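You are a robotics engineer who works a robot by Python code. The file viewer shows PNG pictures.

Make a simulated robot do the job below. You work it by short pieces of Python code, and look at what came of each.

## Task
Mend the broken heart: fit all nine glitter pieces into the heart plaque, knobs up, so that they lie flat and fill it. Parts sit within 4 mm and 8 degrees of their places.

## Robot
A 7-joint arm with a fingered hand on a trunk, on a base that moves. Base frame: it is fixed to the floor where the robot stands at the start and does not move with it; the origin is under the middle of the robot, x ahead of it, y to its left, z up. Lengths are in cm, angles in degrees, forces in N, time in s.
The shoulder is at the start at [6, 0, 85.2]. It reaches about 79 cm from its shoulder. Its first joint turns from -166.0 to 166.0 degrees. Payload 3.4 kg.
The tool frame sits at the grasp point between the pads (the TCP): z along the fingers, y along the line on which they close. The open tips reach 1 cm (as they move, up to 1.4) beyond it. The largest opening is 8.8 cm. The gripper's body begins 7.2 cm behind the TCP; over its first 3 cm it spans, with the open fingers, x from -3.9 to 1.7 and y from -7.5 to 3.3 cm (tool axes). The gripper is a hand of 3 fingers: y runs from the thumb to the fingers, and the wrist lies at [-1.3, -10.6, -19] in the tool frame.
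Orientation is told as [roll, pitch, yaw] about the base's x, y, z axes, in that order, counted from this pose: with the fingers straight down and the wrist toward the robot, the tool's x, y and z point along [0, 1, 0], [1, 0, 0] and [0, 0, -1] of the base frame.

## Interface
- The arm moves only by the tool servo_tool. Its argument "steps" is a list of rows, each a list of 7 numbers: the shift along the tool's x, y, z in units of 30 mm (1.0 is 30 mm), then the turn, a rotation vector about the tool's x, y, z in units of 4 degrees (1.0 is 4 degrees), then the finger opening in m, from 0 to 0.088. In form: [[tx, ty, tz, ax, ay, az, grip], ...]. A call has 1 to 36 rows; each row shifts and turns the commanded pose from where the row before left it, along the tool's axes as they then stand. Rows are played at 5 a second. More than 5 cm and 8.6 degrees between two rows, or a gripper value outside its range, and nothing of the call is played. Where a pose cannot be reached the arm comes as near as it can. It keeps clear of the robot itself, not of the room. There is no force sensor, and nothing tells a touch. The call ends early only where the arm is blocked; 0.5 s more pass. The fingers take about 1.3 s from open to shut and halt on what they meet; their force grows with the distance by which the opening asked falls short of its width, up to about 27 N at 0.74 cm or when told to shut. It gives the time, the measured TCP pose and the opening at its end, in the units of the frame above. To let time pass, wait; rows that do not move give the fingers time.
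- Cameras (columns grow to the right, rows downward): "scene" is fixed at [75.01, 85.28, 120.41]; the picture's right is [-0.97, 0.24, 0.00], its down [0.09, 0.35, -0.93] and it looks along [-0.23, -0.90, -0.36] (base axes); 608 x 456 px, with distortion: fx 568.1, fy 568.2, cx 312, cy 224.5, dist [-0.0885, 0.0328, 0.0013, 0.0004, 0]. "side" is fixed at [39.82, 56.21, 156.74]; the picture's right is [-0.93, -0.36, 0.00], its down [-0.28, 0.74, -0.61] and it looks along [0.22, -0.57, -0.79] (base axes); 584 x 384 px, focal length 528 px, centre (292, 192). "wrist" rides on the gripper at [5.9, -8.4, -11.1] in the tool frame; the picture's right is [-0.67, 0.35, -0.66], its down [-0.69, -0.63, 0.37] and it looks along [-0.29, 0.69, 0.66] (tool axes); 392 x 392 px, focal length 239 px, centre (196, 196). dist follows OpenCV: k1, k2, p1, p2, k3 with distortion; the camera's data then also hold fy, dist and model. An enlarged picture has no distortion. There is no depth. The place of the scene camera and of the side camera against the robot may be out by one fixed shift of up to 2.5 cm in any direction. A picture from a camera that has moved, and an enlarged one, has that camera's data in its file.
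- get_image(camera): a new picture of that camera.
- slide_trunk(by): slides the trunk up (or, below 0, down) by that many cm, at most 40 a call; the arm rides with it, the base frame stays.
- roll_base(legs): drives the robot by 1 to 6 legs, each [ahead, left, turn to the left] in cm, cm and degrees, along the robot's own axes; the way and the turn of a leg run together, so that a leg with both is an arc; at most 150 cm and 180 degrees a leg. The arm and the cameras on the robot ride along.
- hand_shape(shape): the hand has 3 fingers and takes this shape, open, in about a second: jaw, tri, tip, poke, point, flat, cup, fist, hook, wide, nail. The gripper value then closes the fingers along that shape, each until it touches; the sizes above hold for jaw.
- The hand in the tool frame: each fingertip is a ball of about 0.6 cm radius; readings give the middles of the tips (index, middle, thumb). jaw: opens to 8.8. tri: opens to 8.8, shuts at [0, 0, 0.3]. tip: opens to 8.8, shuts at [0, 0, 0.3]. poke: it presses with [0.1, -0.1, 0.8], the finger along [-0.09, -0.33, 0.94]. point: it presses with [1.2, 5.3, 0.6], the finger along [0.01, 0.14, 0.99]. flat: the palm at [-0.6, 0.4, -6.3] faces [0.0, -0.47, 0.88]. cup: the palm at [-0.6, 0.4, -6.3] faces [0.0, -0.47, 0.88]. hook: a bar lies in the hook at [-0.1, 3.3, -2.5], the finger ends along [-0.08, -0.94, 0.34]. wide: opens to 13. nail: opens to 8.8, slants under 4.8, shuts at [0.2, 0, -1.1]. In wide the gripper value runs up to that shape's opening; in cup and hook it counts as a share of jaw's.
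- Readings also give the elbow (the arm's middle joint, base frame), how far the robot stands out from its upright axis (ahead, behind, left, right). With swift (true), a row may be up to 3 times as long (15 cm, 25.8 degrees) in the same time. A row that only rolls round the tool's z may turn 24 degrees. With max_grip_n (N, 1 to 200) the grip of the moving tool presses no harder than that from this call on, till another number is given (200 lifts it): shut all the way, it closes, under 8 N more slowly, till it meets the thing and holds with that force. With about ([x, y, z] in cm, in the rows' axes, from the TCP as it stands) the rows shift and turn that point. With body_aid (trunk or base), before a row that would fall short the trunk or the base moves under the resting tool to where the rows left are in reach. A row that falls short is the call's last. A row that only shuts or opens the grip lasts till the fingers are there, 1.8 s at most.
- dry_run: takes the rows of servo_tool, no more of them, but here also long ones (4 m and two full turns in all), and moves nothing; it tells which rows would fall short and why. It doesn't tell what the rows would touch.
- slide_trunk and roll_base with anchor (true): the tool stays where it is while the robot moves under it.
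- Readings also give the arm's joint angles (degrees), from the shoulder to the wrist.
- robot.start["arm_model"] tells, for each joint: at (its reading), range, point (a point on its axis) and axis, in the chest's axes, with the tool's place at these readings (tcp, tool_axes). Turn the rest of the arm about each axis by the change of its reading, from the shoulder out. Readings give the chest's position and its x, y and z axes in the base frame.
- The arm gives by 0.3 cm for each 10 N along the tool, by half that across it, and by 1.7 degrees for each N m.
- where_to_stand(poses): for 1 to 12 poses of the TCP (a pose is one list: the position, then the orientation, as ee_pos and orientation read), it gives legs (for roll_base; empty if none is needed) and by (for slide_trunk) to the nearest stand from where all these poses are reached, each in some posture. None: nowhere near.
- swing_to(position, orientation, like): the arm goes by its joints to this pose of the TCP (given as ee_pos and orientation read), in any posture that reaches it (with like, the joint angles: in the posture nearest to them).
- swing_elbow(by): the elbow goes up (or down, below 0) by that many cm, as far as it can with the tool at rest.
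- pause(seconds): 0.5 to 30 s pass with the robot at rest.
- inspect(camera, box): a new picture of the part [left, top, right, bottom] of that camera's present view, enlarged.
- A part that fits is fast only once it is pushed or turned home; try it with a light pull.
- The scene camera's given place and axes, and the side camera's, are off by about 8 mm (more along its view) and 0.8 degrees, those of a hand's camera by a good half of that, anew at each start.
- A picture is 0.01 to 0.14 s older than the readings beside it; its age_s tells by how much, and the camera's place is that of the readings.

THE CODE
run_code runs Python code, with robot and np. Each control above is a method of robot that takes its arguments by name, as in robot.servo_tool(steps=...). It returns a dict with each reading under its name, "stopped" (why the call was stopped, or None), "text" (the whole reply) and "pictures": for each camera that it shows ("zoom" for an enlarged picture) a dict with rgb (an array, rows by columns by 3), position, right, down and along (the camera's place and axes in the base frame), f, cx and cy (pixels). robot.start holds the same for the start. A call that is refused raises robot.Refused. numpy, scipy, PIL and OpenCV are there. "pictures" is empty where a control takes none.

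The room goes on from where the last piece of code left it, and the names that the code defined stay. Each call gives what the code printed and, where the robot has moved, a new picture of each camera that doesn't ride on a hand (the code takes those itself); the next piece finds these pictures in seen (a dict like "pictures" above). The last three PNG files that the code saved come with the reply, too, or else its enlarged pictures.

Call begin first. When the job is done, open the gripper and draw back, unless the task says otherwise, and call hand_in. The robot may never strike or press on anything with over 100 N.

Request:
begin()

```text
The code runs in /workdir/runs/start0.
t: 0.0
ee_pos: [46.55, 0.08, 101.8]
orientation: [0.1, 0.0, 0.0]
opening: 8.76
shape: jaw
fingertips: [[0.47, 4.97, 0.26], [-0.93, 5.07, 0.29], [0.01, -4.97, 0.08]]
joint angles: [-3.2, -7.1, -4.9, 86.0, 0.6, 64.1, -1.9]
elbow: [6.19, -0.23, 111.51]
trunk travel left (down, up): [-32.5, 26.5]
robot x, y, heading: [0.12, 0.12, -0.2]
stands out: [52.9, 24.5, 23.8, 23.6]
chest position: [-0.03, -0.04, 85.16]
chest axes: [[1.0, 0.0, 0.0005], [0.0, 1.0, -0.0005], [-0.0005, 0.0005, 1.0]]
at 0 s; pictures: scene, side
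```

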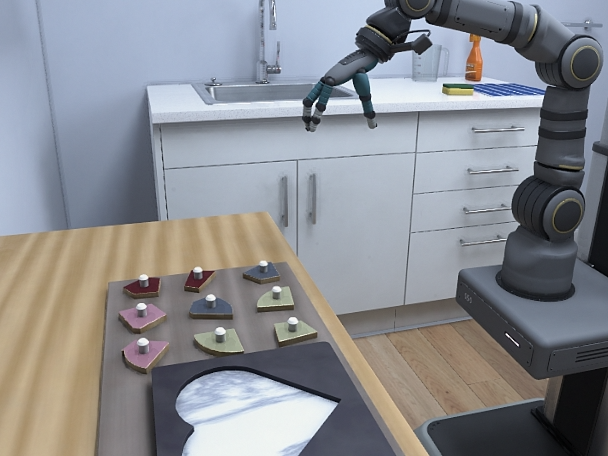

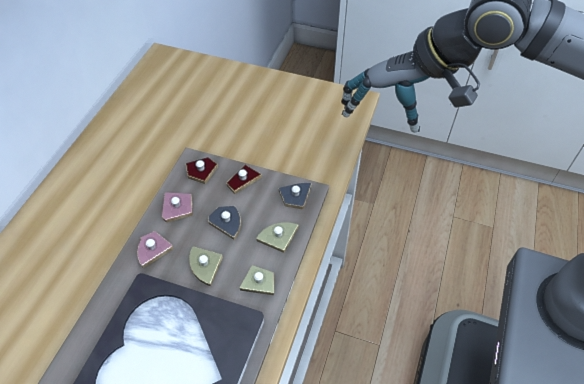

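```python
print(robot.start.keys())
for k,v in robot.start.items():
    if k not in('pictures','text'): print(k,v)
for c,p in robot.start['pictures'].items():
    print(c,{k:v for k,v in p.items() if k!='rgb'})
from PIL import Image
def save(p,name):
    Image.fromarray(p['rgb'] if isinstance(p,dict) else p).save(name)
r=robot.inspect(camera='side',box=[120,135,340,305]); save(r['pictures']['zoom'],'a.png'); z1=r['pictures']['zoom']
print({k:v for k,v in z1.items() if k!='rgb'},z1['rgb'].shape)
r=robot.inspect(camera='side',box=[60,250,290,384]); save(r['pictures']['zoom'],'b.png'); z2=r['pictures']['zoom']
r=robot.get_image(camera='wrist'); save(r['pictures']['wrist'],'c.png')
print(r['text']);print({k:v for k,v in r['pictures']['wrist'].items() if k!='rgb'})
```

```text
dict_keys(['stopped', 'text', 't', 'ee_pos', 'orientation', 'opening', 'shape', 'fingertips', 'joint angles', 'elbow', 'trunk travel left (down, up)', 'robot x, y, heading', 'stands out', 'chest position', 'chest axes', 'pictures', 'arm_model'])
stopped None
t 0.0
ee_pos [46.55, 0.08, 101.8]
orientation [0.1, 0.0, 0.0]
opening 8.76
shape jaw
fingertips [[0.47, 4.97, 0.26], [-0.93, 5.07, 0.29], [0.01, -4.97, 0.08]]
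joint angles [-3.2, -7.1, -4.9, 86.0, 0.6, 64.1, -1.9]
elbow [6.19, -0.23, 111.51]
trunk travel left (down, up) [-32.5, 26.5]
robot x, y, heading [0.12, 0.12, -0.2]
stands out [52.9, 24.5, 23.8, 23.6]
chest position [-0.03, -0.04, 85.16]
chest axes [[1.0, 0.0, 0.0005], [0.0, 1.0, -0.0005], [-0.0005, 0.0005, 1.0]]
arm_model {'at': [-3.23, -7.14, -4.92, 86.02, 0.56, 64.12, -1.92], 'range': [[-164.0, 164.0], [-84.0, 118.0], [-147.0, 147.0], [2.0, 147.0], [-164.0, 164.0], [-115.0, 115.0], [-172.0, 172.0]], 'point': [[6.04, -0.04, -15.32], [6.04, -0.04, 0.03], [5.08, -0.1, 7.78], [6.22, -0.34, 26.29], [15.31, -0.66, 31.56], [36.03, -1.3, 35.62], [40.24, -1.3, 30.02]], 'axis': [[-0.0005, 0.0005, -1.0], [-0.0564, 0.9984, 0.0006], [-0.1237, -0.0075, 0.9923], [0.0287, 0.9995, 0.0112], [0.9809, -0.0303, 0.192], [0.0268, 0.9994, 0.0207], [0.6014, 0.0004, -0.799]], 'slides': [False, False, False, False, False, False, False], 'tcp': [46.61, -0.03, 16.63], 'tool_axes': [[0.0, 1.0, 0.0005], [1.0, 0.0, -0.0005], [-0.0005, 0.0005, -1.0]]}
scene {'position': array([ 75.01,  85.28, 120.41]), 'right': array([-0.9698,  0.2441,  0.    ]), 'down': array([ 0.0882,  0.3503, -0.9325]), 'along': array([-0.2276, -0.9043, -0.3612]), 'f': 568.1, 'cx': 312.0, 'cy': 224.5, 'fy': 568.2, 'dist': array([-0.0885,  0.0328,  0.0013,  0.0004,  0.    ]), 'model': 'radial', 'age_s': 0.105}
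wrist {'position': array([ 38.23,   5.84, 112.77]), 'right': array([ 0.3495, -0.6695,  0.6555]), 'down': array([-0.6287, -0.6863, -0.3657]), 'along': array([ 0.6946, -0.2843, -0.6608]), 'f': 238.7, 'cx': 196.0, 'cy': 196.0, 'age_s': 0.019}
side {'position': array([ 39.82,  56.21, 156.74]), 'right': array([-0.9338, -0.3577,  0.    ]), 'down': array([-0.284 ,  0.7412, -0.6082]), 'along': array([ 0.2176, -0.568 , -0.7938]), 'f': 527.5, 'cx': 292.0, 'cy': 192.0, 'age_s': 0.095}
{'position': array([ 39.82,  56.21, 156.74]), 'right': array([-0.9338, -0.3577,  0.    ]), 'down': array([-0.284 ,  0.7412, -0.6082]), 'along': array([ 0.2176, -0.568 , -0.7938]), 'f': 1191.6, 'cx': 432.0, 'cy': 128.8, 'age_s': 0.095} (384, 584, 3)
taken
{'position': array([ 38.23,   5.84, 112.77]), 'right': array([ 0.3495, -0.6695,  0.6555]), 'down': array([-0.6287, -0.6863, -0.3657]), 'along': array([ 0.6946, -0.2843, -0.6608]), 'f': 238.7, 'cx': 196.0, 'cy': 196.0, 'age_s': 0.019}
at 0 s; pictures: a.png, b.png, c.png
```

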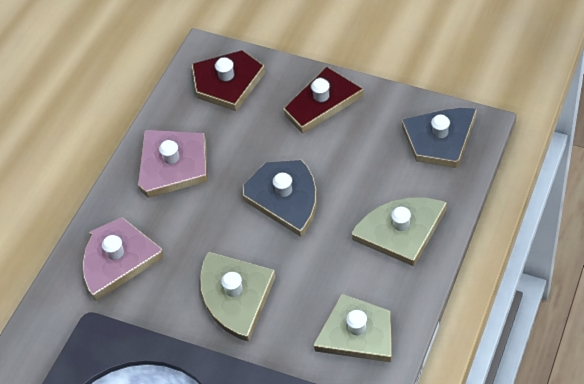

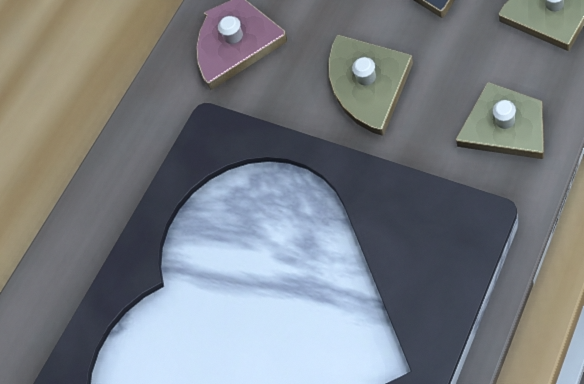

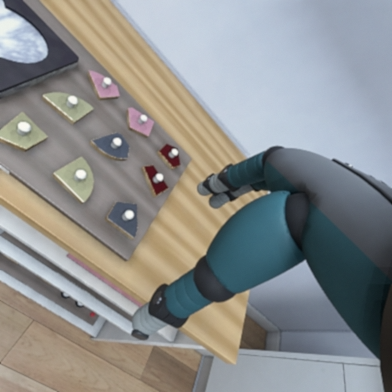

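```python
import cv2
def ray(p,uv):
    u,v=uv
    if p.get('dist') is not None:
        K=np.array([[p['f'],0,p['cx']],[0,p.get('fy',p['f']),p['cy']],[0,0,1]])
        x,y=cv2.undistortPoints(np.array([[[u,v]]],float),K,np.array(p['dist']))[0,0]
    else: x,y=(u-p['cx'])/p['f'],(v-p['cy'])/p['f']
    d=np.array(p['along'])+x*np.array(p['right'])+y*np.array(p['down'])
    return np.array(p['position'],float),d/np.linalg.norm(d)
def tri(rs):
    A=np.zeros((3,3));b=np.zeros(3)
    for o,d in rs:
        M=np.eye(3)-np.outer(d,d);A+=M;b+=M@o
    x=np.linalg.solve(A,b)
    return x,[round(float(np.linalg.norm(np.cross(x-o,d))),2) for o,d in rs]
def onz(p,uv,z):
    o,d=ray(p,uv);return o+d*(z-o[2])/d[2]
def proj(p,X):
    X=np.atleast_2d(X)-np.array(p['position'])
    z=X@np.array(p['along'])
    return np.stack([p['cx']+p['f']*(X@np.array(p['right']))/z,p['cy']+p['f']*(X@np.array(p['down']))/z],-1)
names=['r1','r2','b1','p1','b2','g1','p2','g2','g3']
sd=[(224,66),(320,87),(441,123),(169,149),(283,181),(401,215),(112,244),(232,282),(357,319)]
sc=[(143,277),(197,270),(263,264),(141,307),(210,298),(276,289),(143,342),(220,331),(293,321)]
wr=[(174,152),(160,178),(129,214),(144,118),(117,142),(80,174),(107,82),(74,101),(24,127)]
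S=robot.start['pictures']
np.set_printoptions(precision=2,suppress=True,linewidth=150)
for n,a,b,c in zip(names,sd,sc,wr):
    print(n,tri([ray(z1,a),ray(S['scene'],b)]),tri([ray(z1,a),ray(S['scene'],b),ray(S['wrist'],c)]))
r=robot.inspect(camera='scene',box=[100,245,340,375]); z3=r['pictures']['zoom'];save(z3,'a.png')
r=robot.inspect(camera='scene',box=[130,320,400,456]); z4=r['pictures']['zoom'];save(z4,'b.png')
r=robot.inspect(camera='wrist',box=[0,50,200,250]); z5=r['pictures']['zoom'];save(z5,'c.png')
```

```text
r1 (array([80.75,  0.62, 79.71]), [0.85, 0.85]) (array([80.54,  0.33, 78.82]), [0.24, 1.52, 1.28])
r2 (array([72.18, -0.32, 79.55]), [0.83, 0.83]) (array([71.9 , -0.74, 78.66]), [0.29, 1.44, 1.17])
b1 (array([61.25, -0.48, 79.38]), [0.75, 0.75]) (array([60.82, -0.43, 78.93]), [0.17, 1.34, 1.17])
p1 (array([80.91, 10.  , 79.48]), [0.77, 0.77]) (array([80.7 ,  9.86, 78.8 ]), [0.26, 1.31, 1.05])
b2 (array([70.92,  9.5 , 79.43]), [0.76, 0.76]) (array([70.54,  9.47, 78.83]), [0.17, 1.37, 1.2])
g1 (array([60.88,  9.21, 79.56]), [0.72, 0.72]) (array([60.38,  9.21, 79.07]), [0.15, 1.35, 1.25])
p2 (array([80.47, 19.64, 79.58]), [0.69, 0.69]) (array([80.22, 19.45, 78.78]), [0.15, 1.31, 1.19])
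g2 (array([70.42, 19.29, 79.58]), [0.71, 0.71]) (array([70.12, 19.02, 78.85]), [0.3, 1.24, 1.02])
g3 (array([60.42, 18.78, 79.46]), [0.61, 0.61]) (array([59.96, 18.72, 79.01]), [0.2, 1.15, 1.08])
at 0 s; pictures: a.png, b.png, c.png
```

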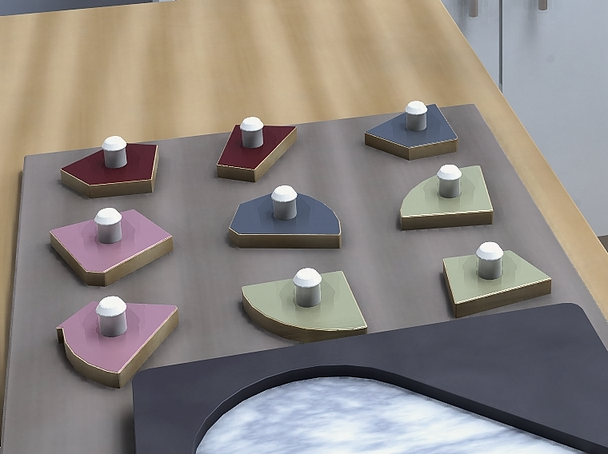

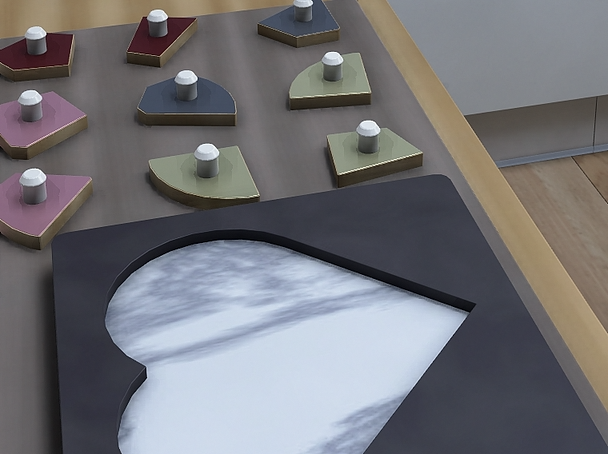

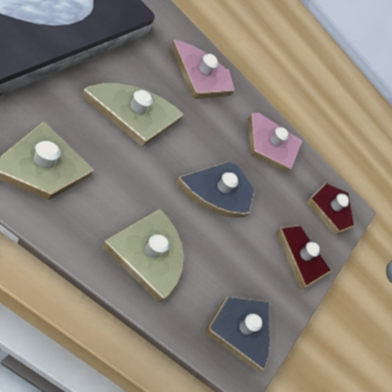

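```python
sdp=S['side'];scp=S['scene']
for uv in [(379,92),(283,384),(155,43),(186,148),(329,184)]: print('table',onz(sdp,uv,75.5))
for uv in [(203,102),(517,203),(409,371),(163,286),(270,158)]: print('plaque',onz(z2,uv,77.5))
print('trunk',tri([ray(sdp,(520,248)),ray(scp,(460,271))]))
for z in (10,15,20,25): print('base',z,onz(sdp,(432,325),z),onz(scp,(420,428),z))
r=robot.inspect(camera='side',box=[280,150,584,384]); save(r['pictures']['zoom'],'a.png')
print(robot.where_to_stand(poses=[[80,0,78,0,0,0],[60,0,78,0,0,0],[78,45,78,0,0,0],[58,38,78,0,0,0],[80,0,78,0,0,60],[80,20,78,0,0,-60],[75,45,78,0,0,-60],[75,45,78,0,0,60]]))
```

```text
table [ 53.88 -35.69  75.5 ]
table [50.24 32.83 75.5 ]
table [110.39 -33.19  75.5 ]
table [86.72 -4.79 75.5 ]
table [56.02 -6.37 75.5 ]
plaque [79.41 24.84 77.5 ]
plaque [57.05 24.01 77.5 ]
plaque [58.86 36.01 77.5 ]
plaque [75.09 36.73 77.5 ]
plaque [73.22 26.85 77.5 ]
trunk (array([ 18.03, -10.79,  68.17]), [0.72, 0.72])
base 10 [ 24.04 -17.54  10.  ] [ 14.65 -30.02  10.  ]
base 15 [ 24.58 -15.03  15.  ] [ 17.38 -24.8   15.  ]
base 20 [ 25.12 -12.52  20.  ] [ 20.12 -19.58  20.  ]
base 25 [ 25.66 -10.    25.  ] [ 22.85 -14.35  25.  ]
{'stopped': None, 'text': 'legs: None\nby: None', 'legs': None, 'by': None, 'pictures': {}}
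at 0 s; pictures: scene, side, a.png
```

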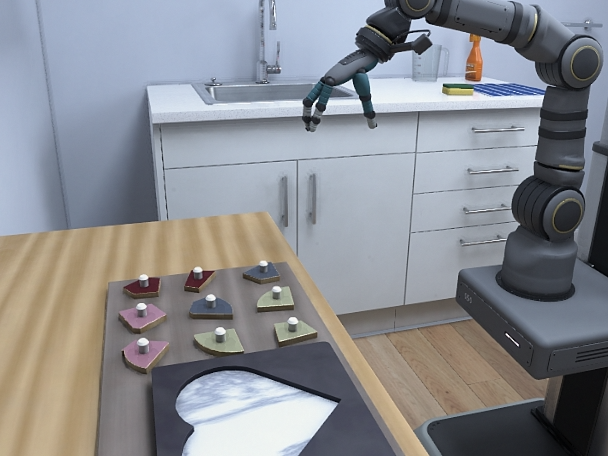

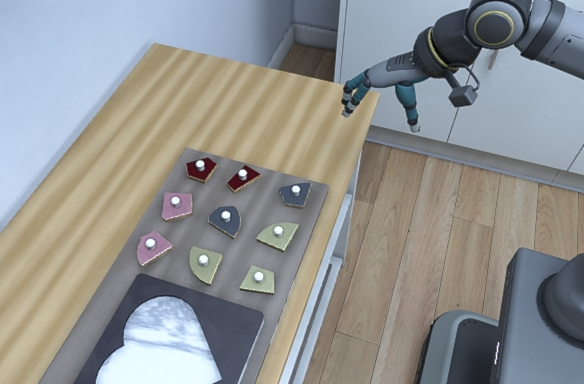

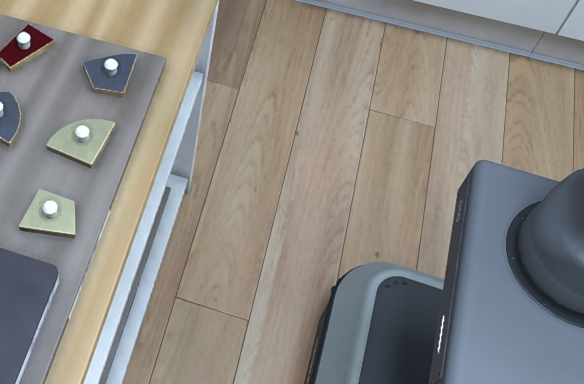

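```python
r=robot.roll_base(legs=[[0,18,0],[18,0,0]]); print(r['text'])
r=robot.get_image(camera='wrist'); save(r['pictures']['wrist'],'c.png')
```

```text
t: 2.7
ee_pos: [64.21, 17.83, 101.89]
orientation: [-0.1, -0.1, -0.3]
opening: 8.77
shape: jaw
fingertips: [[0.47, 4.97, 0.26], [-0.93, 5.07, 0.29], [0.01, -4.97, 0.08]]
joint angles: [-3.2, -7.2, -4.9, 86.1, 0.5, 64.0, -1.9]
elbow: [23.76, 17.67, 111.41]
trunk travel left (down, up): [-32.5, 26.5]
robot x, y, heading: [17.89, 17.8, 0.2]
stands out: [52.8, 25.3, 25.0, 25.1]
chest position: [17.69, 18.01, 85.18]
chest axes: [[1.0, -0.0032, 0.0009], [0.0032, 1.0, -0.0005], [-0.0009, 0.0005, 1.0]]
at 3 s; pictures: scene, side, c.png
```

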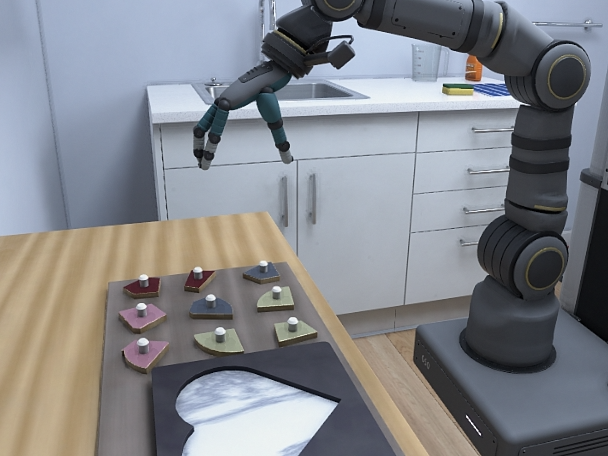

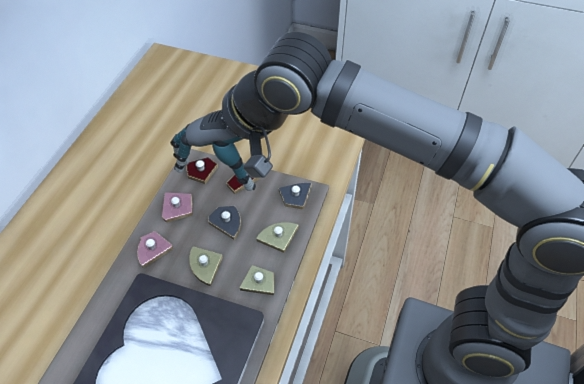

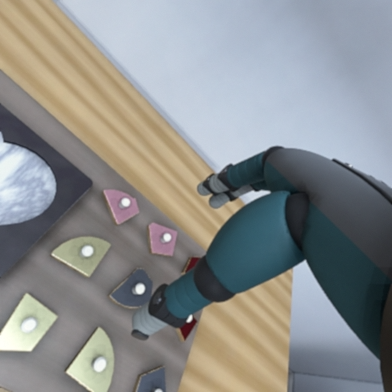

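```python
import time
from scipy.spatial.transform import Rotation as Ro
R0=np.array([[0,1,0],[1,0,0],[0,0,-1]],float).T
def Rof(o): return Ro.from_euler('xyz',o,degrees=True).as_matrix()@R0
def oof(R): return Ro.from_matrix(R@R0.T).as_euler('xyz',degrees=True)
ST={'p':np.array([64.21,17.83,101.85]),'R':Rof([0,0,-0.1]),'g':0.088,'last':None}
def rows_to(p0,Rr0,p1,R1,g,step=2.0,ang=6.0):
    rv=Ro.from_matrix(Rr0.T@R1).as_rotvec()
    n=max(1,int(np.ceil(max(np.linalg.norm(p1-p0)/step,np.degrees(np.linalg.norm(rv))/ang))))
    rows=[];R=Rr0.copy()
    for i in range(n):
        d=R.T@((p1-p0)/n)
        rows.append([*(d/3.0),*(np.degrees(rv/n)/4.0),g])
        R=R@Ro.from_rotvec(rv/n).as_matrix()
    return [[float(x) for x in r] for r in rows]
def play(rows,**kw):
    r=None
    for i in range(0,len(rows),36):
        r=robot.servo_tool(steps=rows[i:i+36],**kw)
        ST['last']=r
        if r['stopped']:
            print('STOPPED',r['stopped']);print(r['text'])
            ST['p']=np.array(r['ee_pos']);ST['R']=Rof(r['orientation'])
            raise RuntimeError('stopped')
    return r
def go(p=None,o=None,g=None,step=2.0,ang=6.0,v=True,check=True,**kw):
    p1=ST['p'] if p is None else np.array(p,float)
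    R1=ST['R'] if o is None else Rof(o)
    if g is None: g=ST['g']
    rows=rows_to(ST['p'],ST['R'],p1,R1,g,step,ang)
    ST['g']=g
    r=play(rows,**kw)
    ST['p']=p1.copy();ST['R']=R1.copy()
    if v: print('cmd',p1,oof(R1),'got',r['ee_pos'],r['orientation'],'open',r['opening'],'q',r['joint angles'],'t',r['t'])
    return r
def dry(p,o,step=4,ang=8):
    rows=rows_to(ST['p'],ST['R'],np.array(p,float),Rof(o),ST['g'],step,ang)
    return robot.dry_run(steps=rows)['text']
print(dry([68,2,90],[0,35,0]))
r=go([68,2,90],[0,35,0]);print(r['text']);print(r['pictures'].keys())
t0=time.time()
r=robot.get_image(camera='wrist'); save(r['pictures']['wrist'],'c.png');print(time.time()-t0)
```

```text
every row is in reach
fingertips at the last pose, as now bent (base frame): [[71.9, 2.4, 87.0], [72.0, 1.0, 86.9], [63.9, 2.0, 92.7]]
cmd [68.  2. 90.] [ 0. 35.  0.] got [67.98, 1.88, 89.77] [0.1, 34.7, -0.1] open 8.77 q [14.8, 40.8, -13.3, 39.8, 9.8, 98.0, -23.3] t 5.5
t: 5.5
ee_pos: [67.98, 1.88, 89.77]
orientation: [0.1, 34.7, -0.1]
opening: 8.77
shape: jaw
fingertips: [[0.47, 4.97, 0.26], [-0.93, 5.07, 0.29], [0.01, -4.97, 0.08]]
joint angles: [14.8, 40.8, -13.3, 39.8, 9.8, 98.0, -23.3]
elbow: [42.21, 12.02, 102.55]
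joints allow a turn about the tool's z of: [80.0, -10.0]
trunk travel left (down, up): [-32.5, 26.5]
robot x, y, heading: [17.87, 17.8, 0.2]
stands out: [57.6, 25.3, 25.0, 25.1]
chest position: [17.74, 17.98, 85.18]
chest axes: [[1.0, -0.0031, 0.0001], [0.0031, 1.0, -0.0003], [-0.0001, 0.0003, 1.0]]
dict_keys([])
1.2507104873657227
at 5 s; pictures: scene, side, c.png
```

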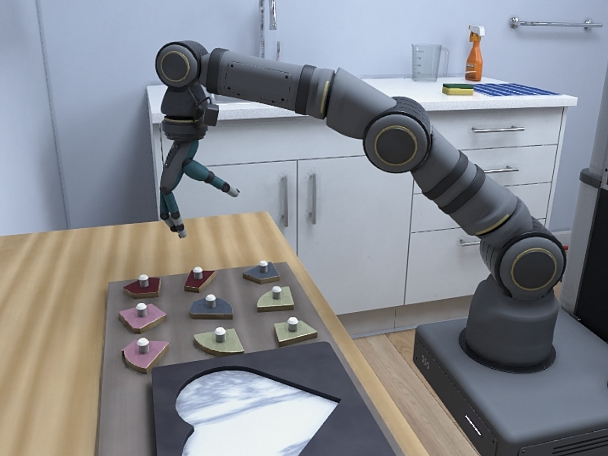

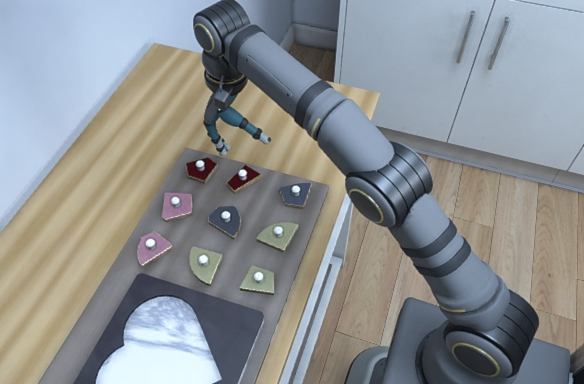

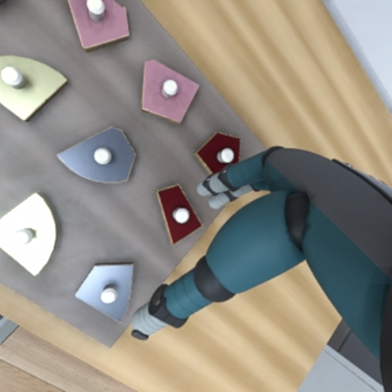

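```python
import pickle
def hires(cam='wrist',n=4,skip=((3,3),(3,2),(2,3))):
    W=392;t=W/n
    img=np.zeros((W*n,W*n,3),np.uint8);meta=None
    for i in range(n):
        for j in range(n):
            if (i,j) in skip: continue
            z=robot.inspect(camera=cam,box=[j*t,i*t,(j+1)*t,(i+1)*t])['pictures']['zoom']
            img[i*W:(i+1)*W,j*W:(j+1)*W]=z['rgb']
            if meta is None: meta=dict(z)
    meta['rgb']=img; meta['cx']=W*n/2-.5; meta['cy']=W*n/2-.5
    r=ST['last']
    meta['ee']=np.array(r['ee_pos']);meta['ori']=np.array(r['orientation']);meta['cmd']=(ST['p'].copy(),ST['R'].copy());meta['q']=r['joint angles']
    return meta
V={}
t0=time.time()
V['a']=hires();print(time.time()-t0,{k:v for k,v in V['a'].items() if k!='rgb'})
save(V['a'],'a.png')
r=robot.pause(seconds=0.5);print(r['text'])
z=robot.get_image(camera='wrist')['pictures']['wrist'];print({k:v for k,v in z.items() if k!='rgb'})
```

```text
7.88005518913269 {'position': array([ 67.43,   7.79, 103.57]), 'right': array([ 0.66, -0.67,  0.34]), 'down': array([-0.73, -0.68,  0.05]), 'along': array([ 0.19, -0.28, -0.94]), 'f': 955.0, 'cx': 783.5, 'cy': 783.5, 'age_s': 0.028, 'ee': array([67.98,  1.88, 89.77]), 'ori': array([ 0.1, 34.7, -0.1]), 'cmd': (array([68.,  2., 90.]), array([[ 0.  ,  0.82, -0.57],
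       [ 1.  ,  0.  ,  0.  ],
       [ 0.  , -0.57, -0.82]])), 'q': [14.8, 40.8, -13.3, 39.8, 9.8, 98.0, -23.3]}
t: 6.0
ee_pos: [67.99, 1.9, 89.77]
orientation: [0.1, 34.6, -0.1]
opening: 8.77
shape: jaw
fingertips: [[0.47, 4.97, 0.26], [-0.93, 5.07, 0.29], [0.01, -4.97, 0.08]]
joint angles: [14.7, 40.7, -13.3, 40.0, 9.8, 97.8, -23.3]
elbow: [42.68, 12.0, 102.52]
trunk travel left (down, up): [-32.5, 26.5]
robot x, y, heading: [17.87, 17.8, 0.2]
stands out: [57.6, 25.3, 25.0, 25.1]
chest position: [17.67, 17.97, 85.24]
chest axes: [[1.0, -0.0032, 0.0], [0.0032, 1.0, -0.0002], [0.0, 0.0002, 1.0]]
{'position': array([ 67.43,   7.82, 103.57]), 'right': array([ 0.66, -0.67,  0.34]), 'down': array([-0.73, -0.68,  0.05]), 'along': array([ 0.2 , -0.28, -0.94]), 'f': 238.7, 'cx': 196.0, 'cy': 196.0, 'age_s': 0.039}
at 6 s; pictures: scene, side, a.png
```

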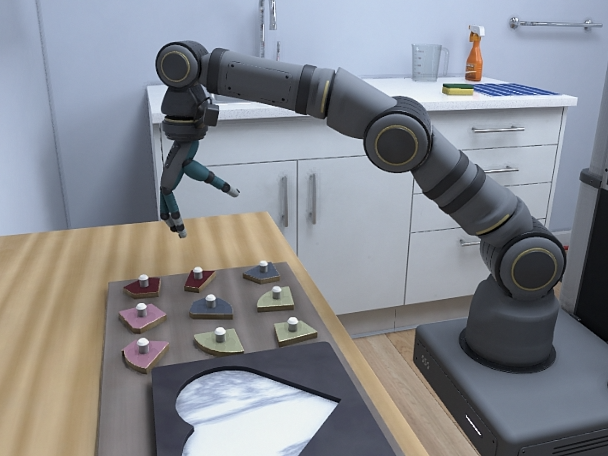

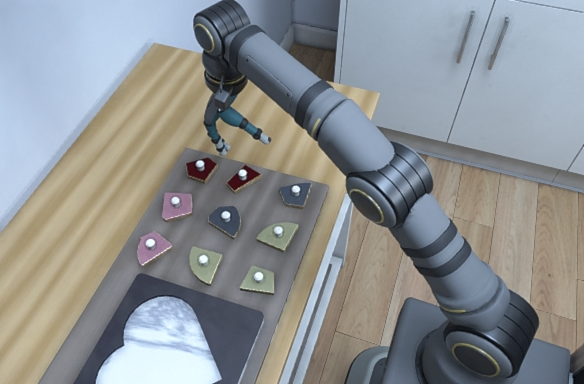

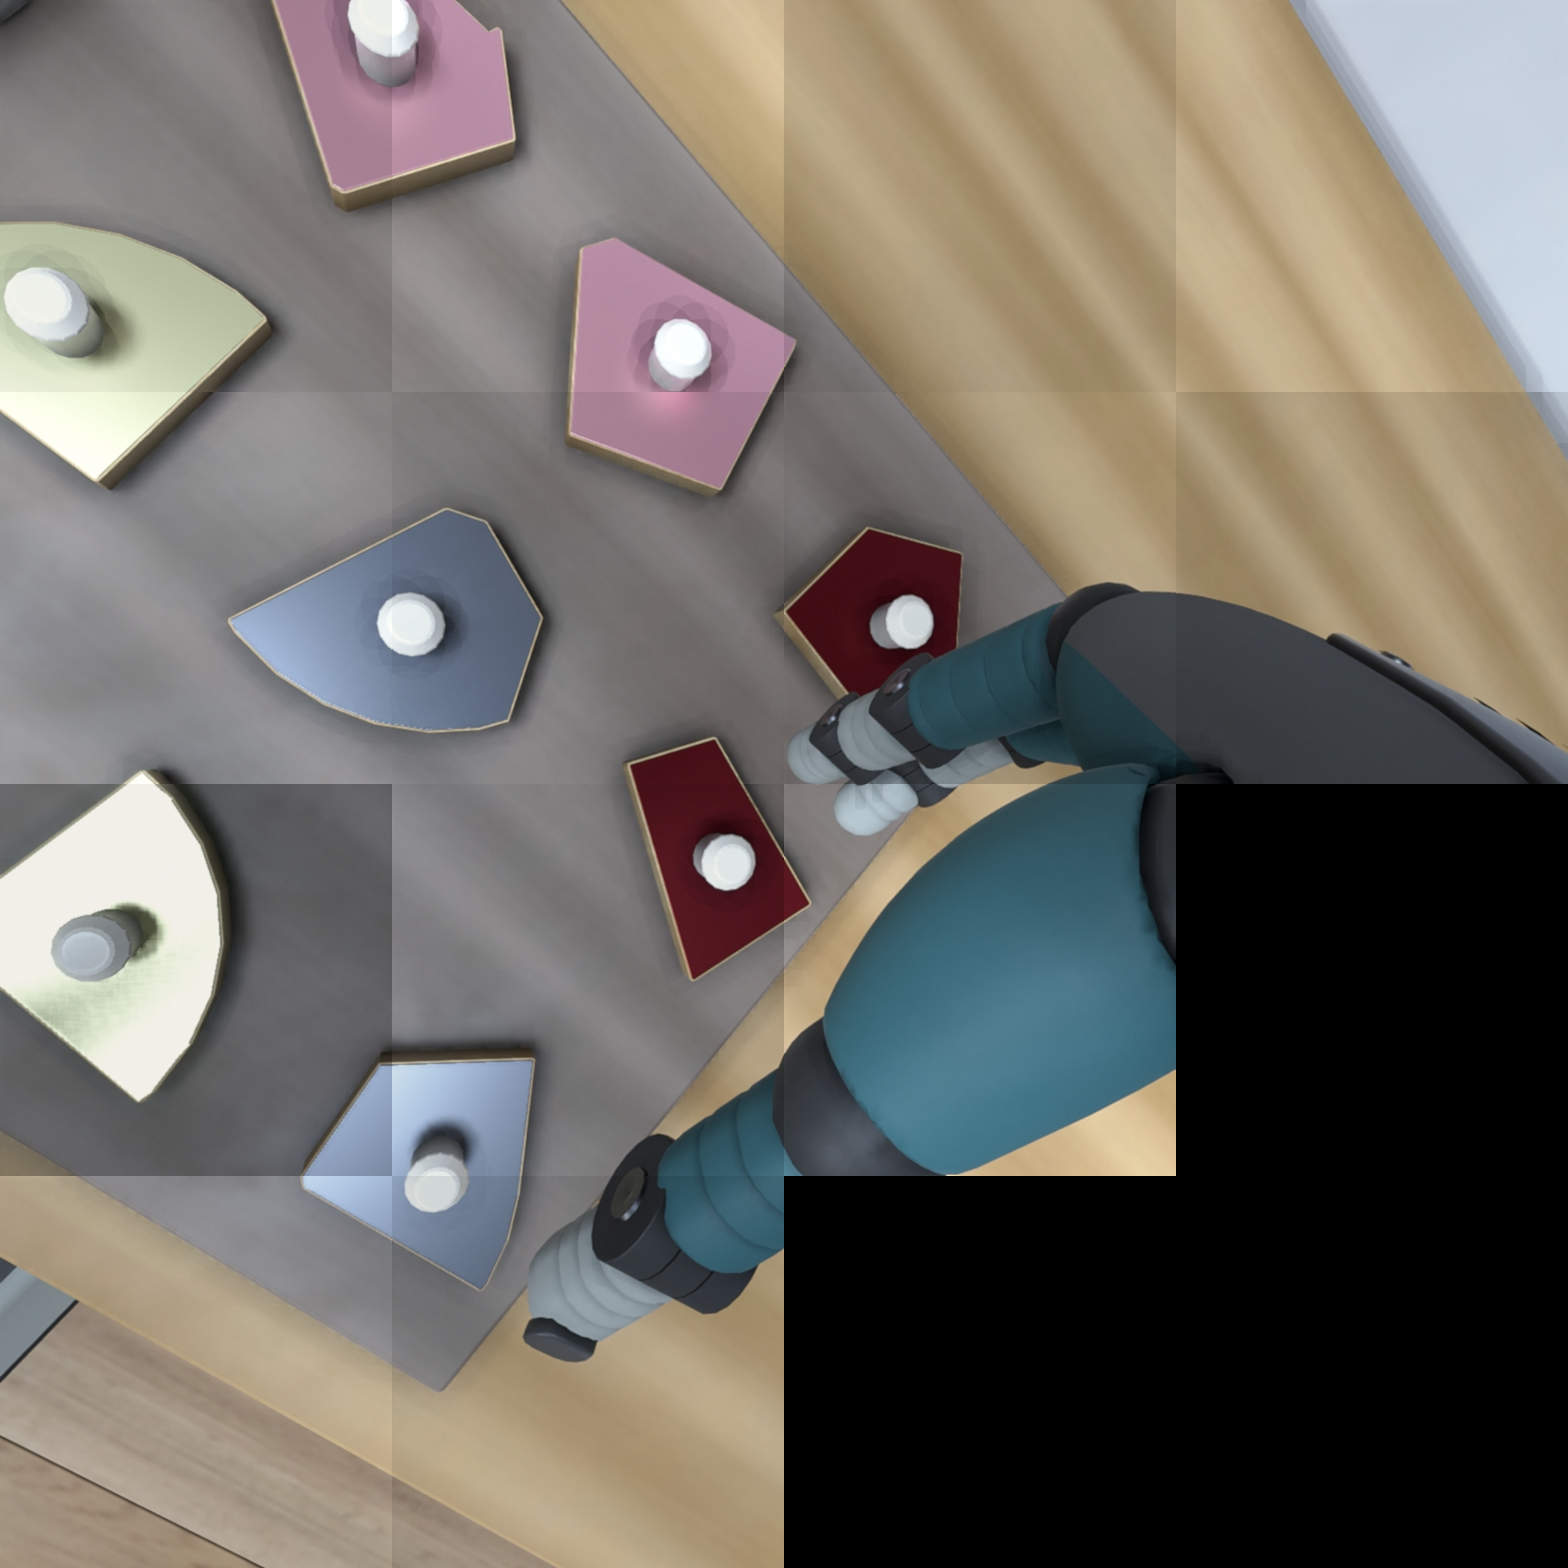

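```python
def view(k,p,o,**kw):
    d=dry(p,o)
    if not d.startswith('every'): print(k,d);return
    go(p,o,v=False); ST['last']=r=robot.pause(seconds=0.7)
    print(k,p,o,r['ee_pos'],r['orientation'],r['joint angles'],r['trunk travel left (down, up)'])
    V[k]=hires(**kw)
view('b',[70,-5,93],[0,30,0])
view('c',[68,9,93],[0,35,0])
view('d',[66,20,93],[0,35,0])
view('e',[66,30,93],[0,35,0])
def small(k,s=784): return cv2.resize(V[k]['rgb'],(s,s),interpolation=cv2.INTER_AREA)
save(np.vstack([np.hstack([small('b'),small('c')]),np.hstack([small('d'),small('e')])]),'a.png')
```

```text
b would fall short: row 1, 2 (row 1: the arm is stretched; short by 1.1 cm and 1.0 degrees; the last pose is in reach with the trunk moved by 20.0 cm; with body_aid the robot looks for a place from which the rows are in reach)
fingertips at the last pose, as now bent (base frame): [[74.2, -4.6, 90.3], [74.2, -6.0, 90.2], [65.7, -5.0, 95.4]]
c [68, 9, 93] [0, 35, 0] [67.97, 8.92, 93.06] [0.1, 35.2, 0.0] [6.9, 36.9, -12.5, 39.9, 8.3, 102.0, -15.1] [-32.5, 26.5]
d [66, 20, 93] [0, 35, 0] [66.14, 19.97, 92.9] [0.1, 35.2, 0.0] [-7.4, 25.7, -10.3, 57.3, 4.6, 95.5, -1.4] [-32.5, 26.5]
e [66, 30, 93] [0, 35, 0] [65.94, 29.83, 93.03] [0.1, 35.2, 0.0] [-17.6, 29.5, -7.2, 51.4, 3.3, 97.5, 11.7] [-32.5, 26.5]
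Traceback (most recent call last):
  File "code7", line 12, in <module>
    save(np.vstack([np.hstack([small('b'),small('c')]),np.hstack([small('d'),small('e')])]),'a.png')
                               ~~~~~^^^^^
  File "code7", line 11, in small
    def small(k,s=784): return cv2.resize(V[k]['rgb'],(s,s),interpolation=cv2.INTER_AREA)
                                          ~^^^
KeyError: 'b'
at 13 s; pictures: scene, side, 080_zoom.png, 081_zoom.png, 082_zoom.png
```

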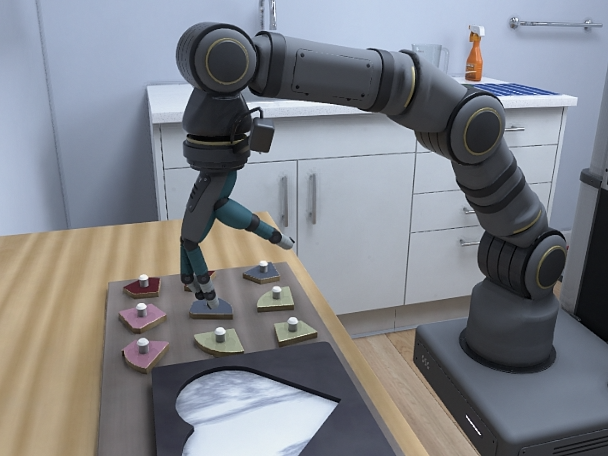

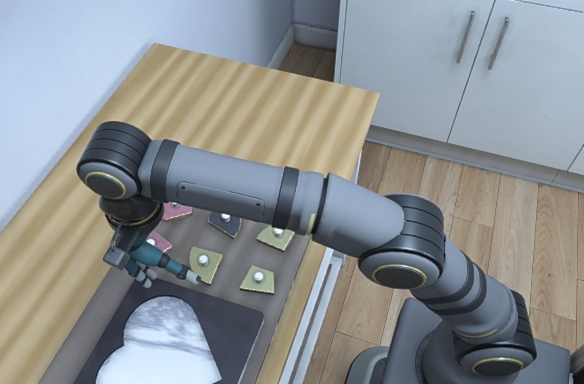

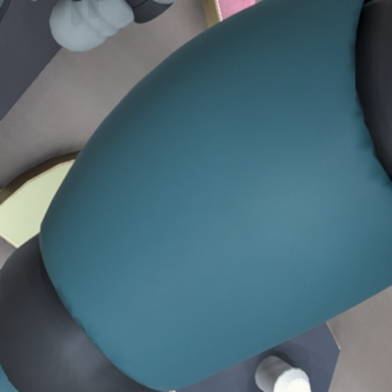

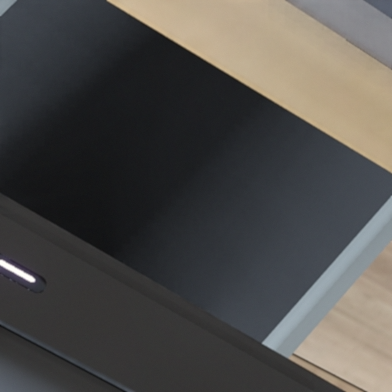

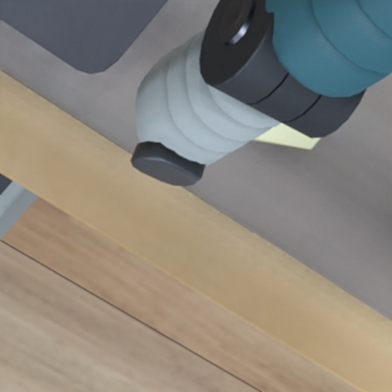

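```python
r=robot.slide_trunk(by=12);print(r['text']);ST['p']=ST['p']+[0,0,12];ST['last']=r
view('f',[68,28,95],[0,30,0])
view('g',[70,14,95],[0,30,0])
view('b',[70,-5,93],[0,30,0])
save(np.vstack([np.hstack([small('b'),small('c')]),np.hstack([small('d'),small('g')])]),'a.png')
save(V['e'],'b.png')
```

```text
t: 15.3
ee_pos: [65.96, 29.88, 105.02]
orientation: [0.1, 35.2, 0.0]
opening: 8.77
shape: jaw
fingertips: [[0.47, 4.97, 0.26], [-0.93, 5.07, 0.29], [0.01, -4.97, 0.08]]
joint angles: [-18.4, 29.6, -8.6, 51.3, 4.0, 97.6, 11.4]
elbow: [38.82, 22.43, 118.31]
trunk travel left (down, up): [-44.5, 14.5]
robot x, y, heading: [17.87, 17.8, 0.2]
stands out: [55.6, 25.3, 25.0, 25.1]
chest position: [17.7, 17.94, 97.11]
chest axes: [[1.0, -0.0031, 0.0001], [0.0031, 1.0, -0.0008], [-0.0001, 0.0008, 1.0]]
f [68, 28, 95] [0, 30, 0] [67.99, 27.76, 94.88] [0.2, 30.0, 0.0] [-17.5, 25.9, -9.0, 75.2, 3.1, 72.3, 8.7] [-44.5, 14.5]
g [70, 14, 95] [0, 30, 0] [70.12, 13.89, 94.81] [0.2, 30.0, 0.0] [-1.4, 29.9, -11.6, 69.6, 7.2, 74.2, -10.1] [-44.5, 14.5]
b [70, -5, 93] [0, 30, 0] [70.13, -5.26, 93.05] [0.2, 30.0, 0.1] [22.2, 47.9, -12.4, 44.1, 12.9, 82.7, -31.2] [-44.5, 14.5]
at 24 s; pictures: scene, side, a.png, b.png
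```

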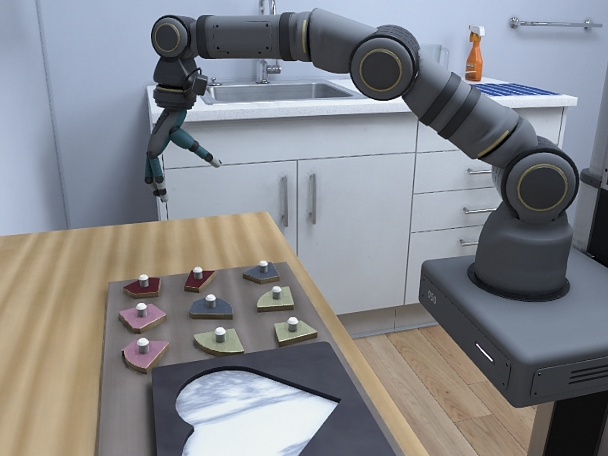

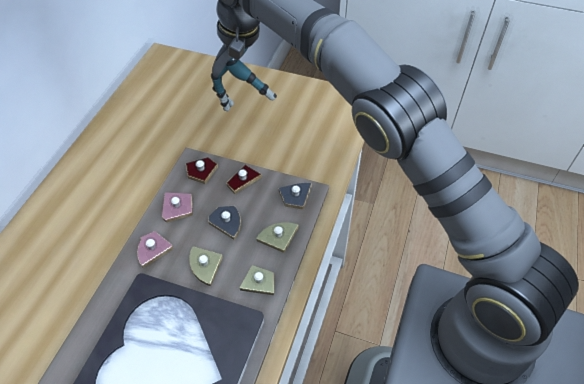

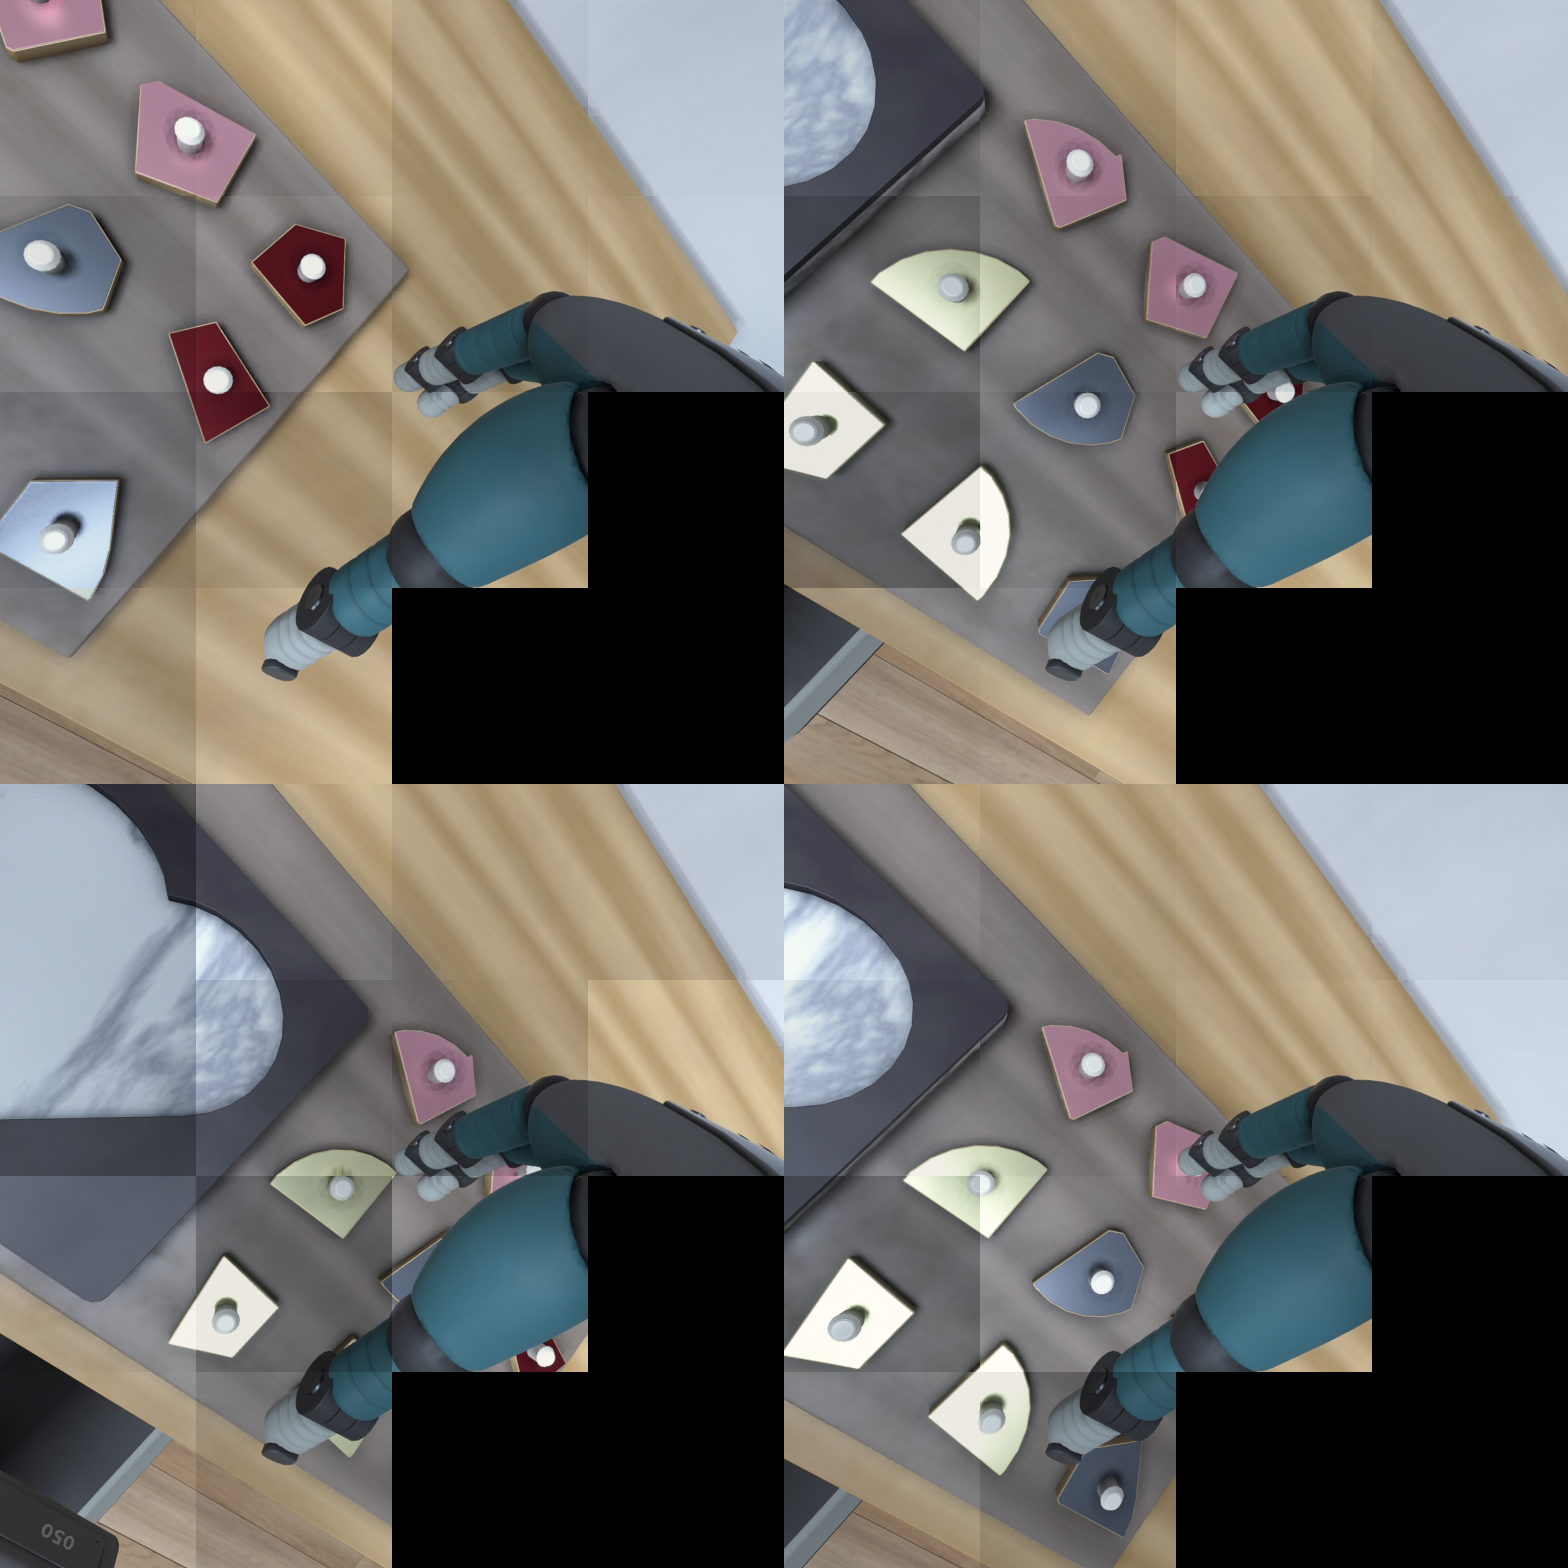

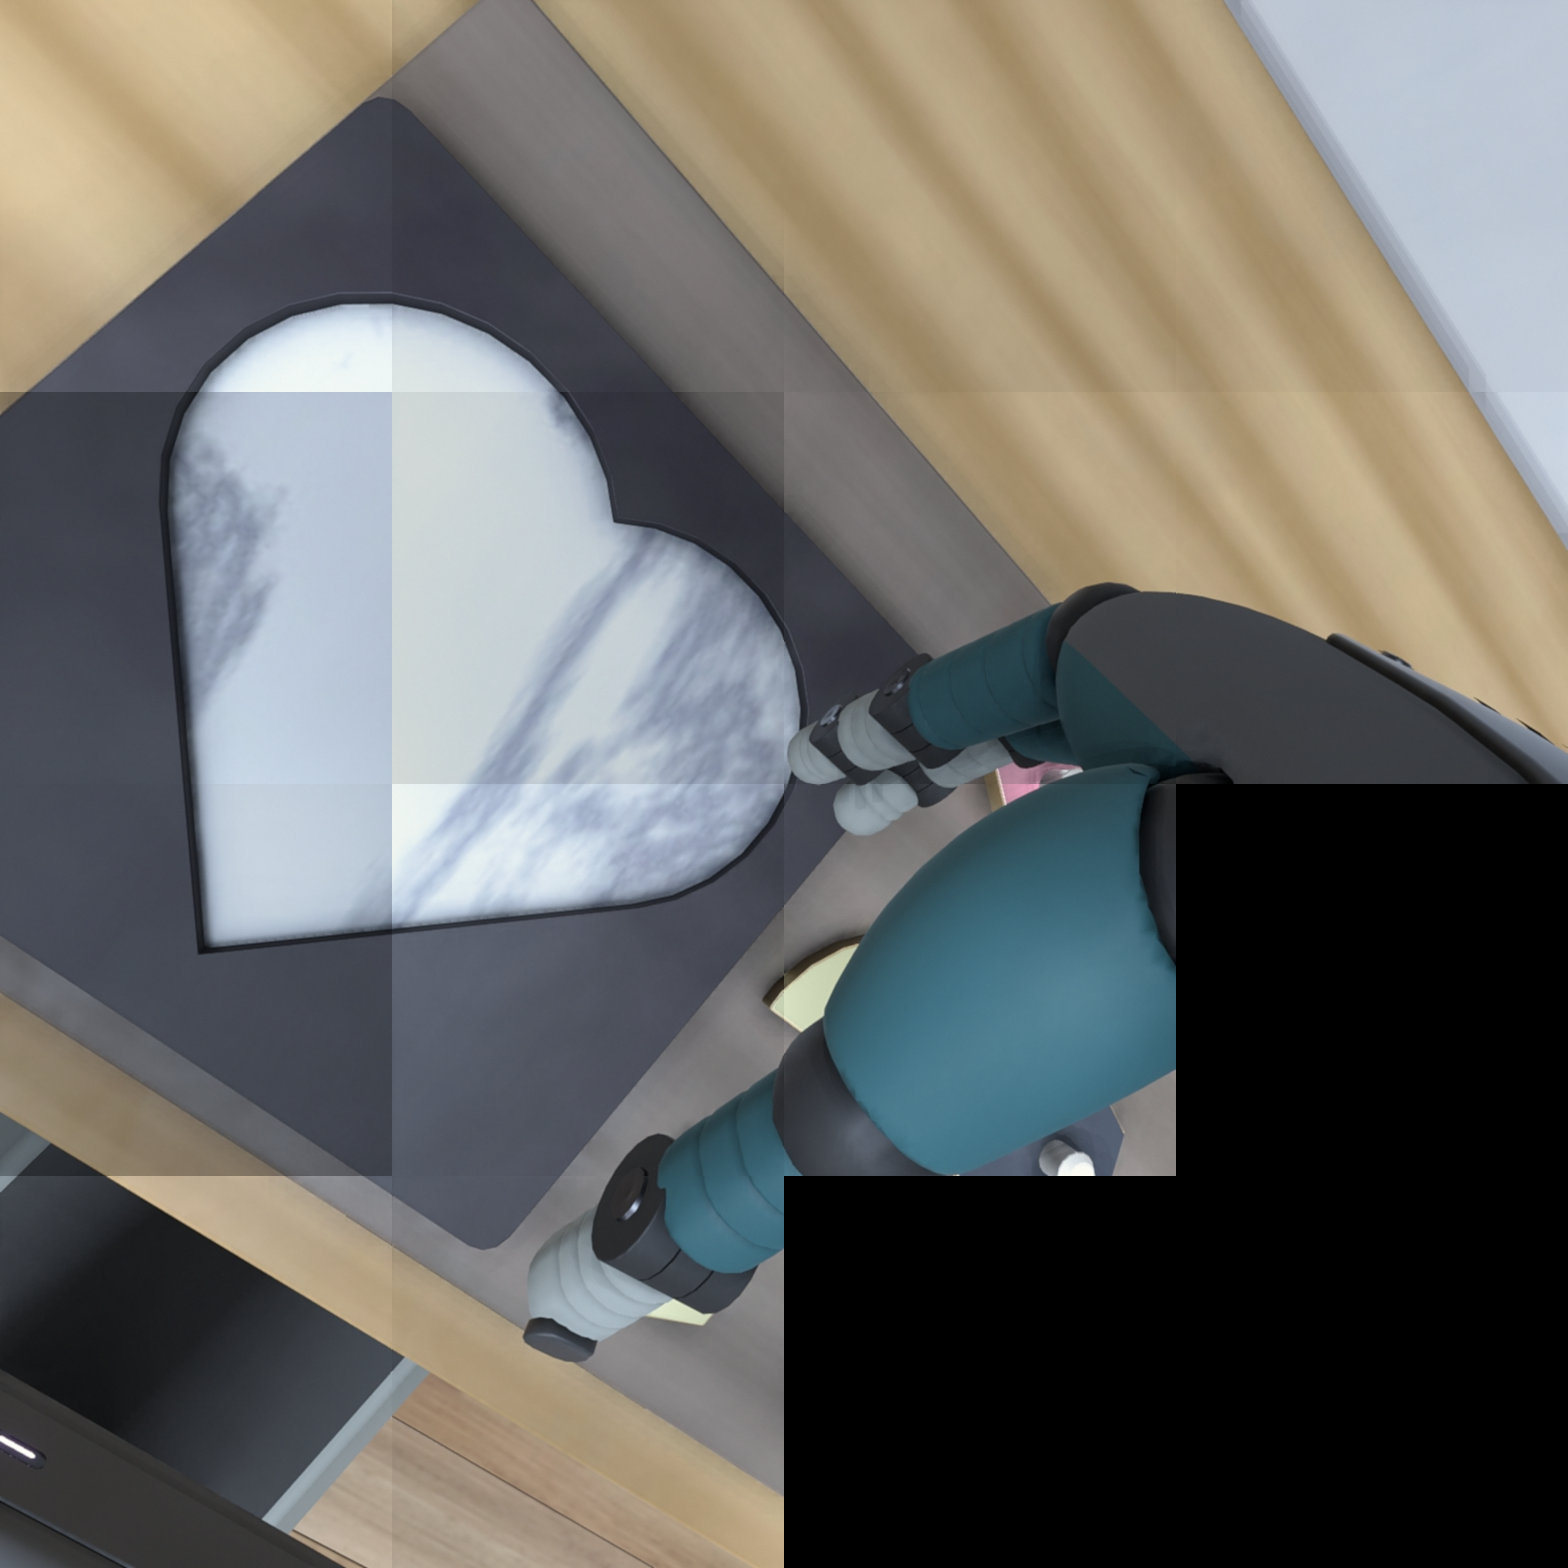

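```python
view('h',[68,2,88],[0,0,0])
view('i',[68,8,88],[0,0,45])
view('j',[66,10,88],[0,0,80])
view('k',[68,14,88],[0,0,-40])
view('l',[68,18,88],[0,0,-80])
view('m',[66,30,88],[0,0,0])
pickle.dump(V,open('V.pkl','wb'))
ks=[k for k in 'hijklm' if k in V]
ims=[small(k,600) for k in ks]+[np.zeros((600,600,3),np.uint8)]*(6-len(ks))
save(np.vstack([np.hstack(ims[:3]),np.hstack(ims[3:])]),'a.png')
```

```text
h [68, 2, 88] [0, 0, 0] [67.93, 1.92, 88.16] [-0.2, 0.0, 0.1] [26.5, 15.0, -0.6, 108.6, 37.0, 27.4, -56.2] [-44.5, 14.5]
i [68, 8, 88] [0, 0, 45] [67.93, 7.86, 87.83] [0.0, 0.1, 44.8] [33.6, 23.5, 9.3, 97.2, 39.7, 53.2, -93.1] [-44.5, 14.5]
j [66, 10, 88] [0, 0, 80] [66.27, 9.81, 88.02] [0.0, 0.0, 79.9] [34.0, 31.8, 13.6, 85.0, 30.0, 74.6, -112.9] [-44.5, 14.5]
k [68, 14, 88] [0, 0, -40] [67.96, 13.92, 88.01] [0.2, -0.2, -39.9] [-20.4, 11.0, -18.8, 115.0, -40.7, 32.3, 73.2] [-44.5, 14.5]
l [68, 18, 88] [0, 0, -80] [68.08, 18.02, 87.96] [0.2, 0.0, -80.0] [-32.0, 25.9, -22.1, 95.5, -30.6, 64.8, 106.2] [-44.5, 14.5]
m [66, 30, 88] [0, 0, 0] [65.97, 29.93, 88.02] [-0.2, -0.2, -0.3] [-28.6, 6.8, -9.9, 119.9, -30.9, 20.6, 45.0] [-44.5, 14.5]
at 43 s; pictures: scene, side, a.png
```

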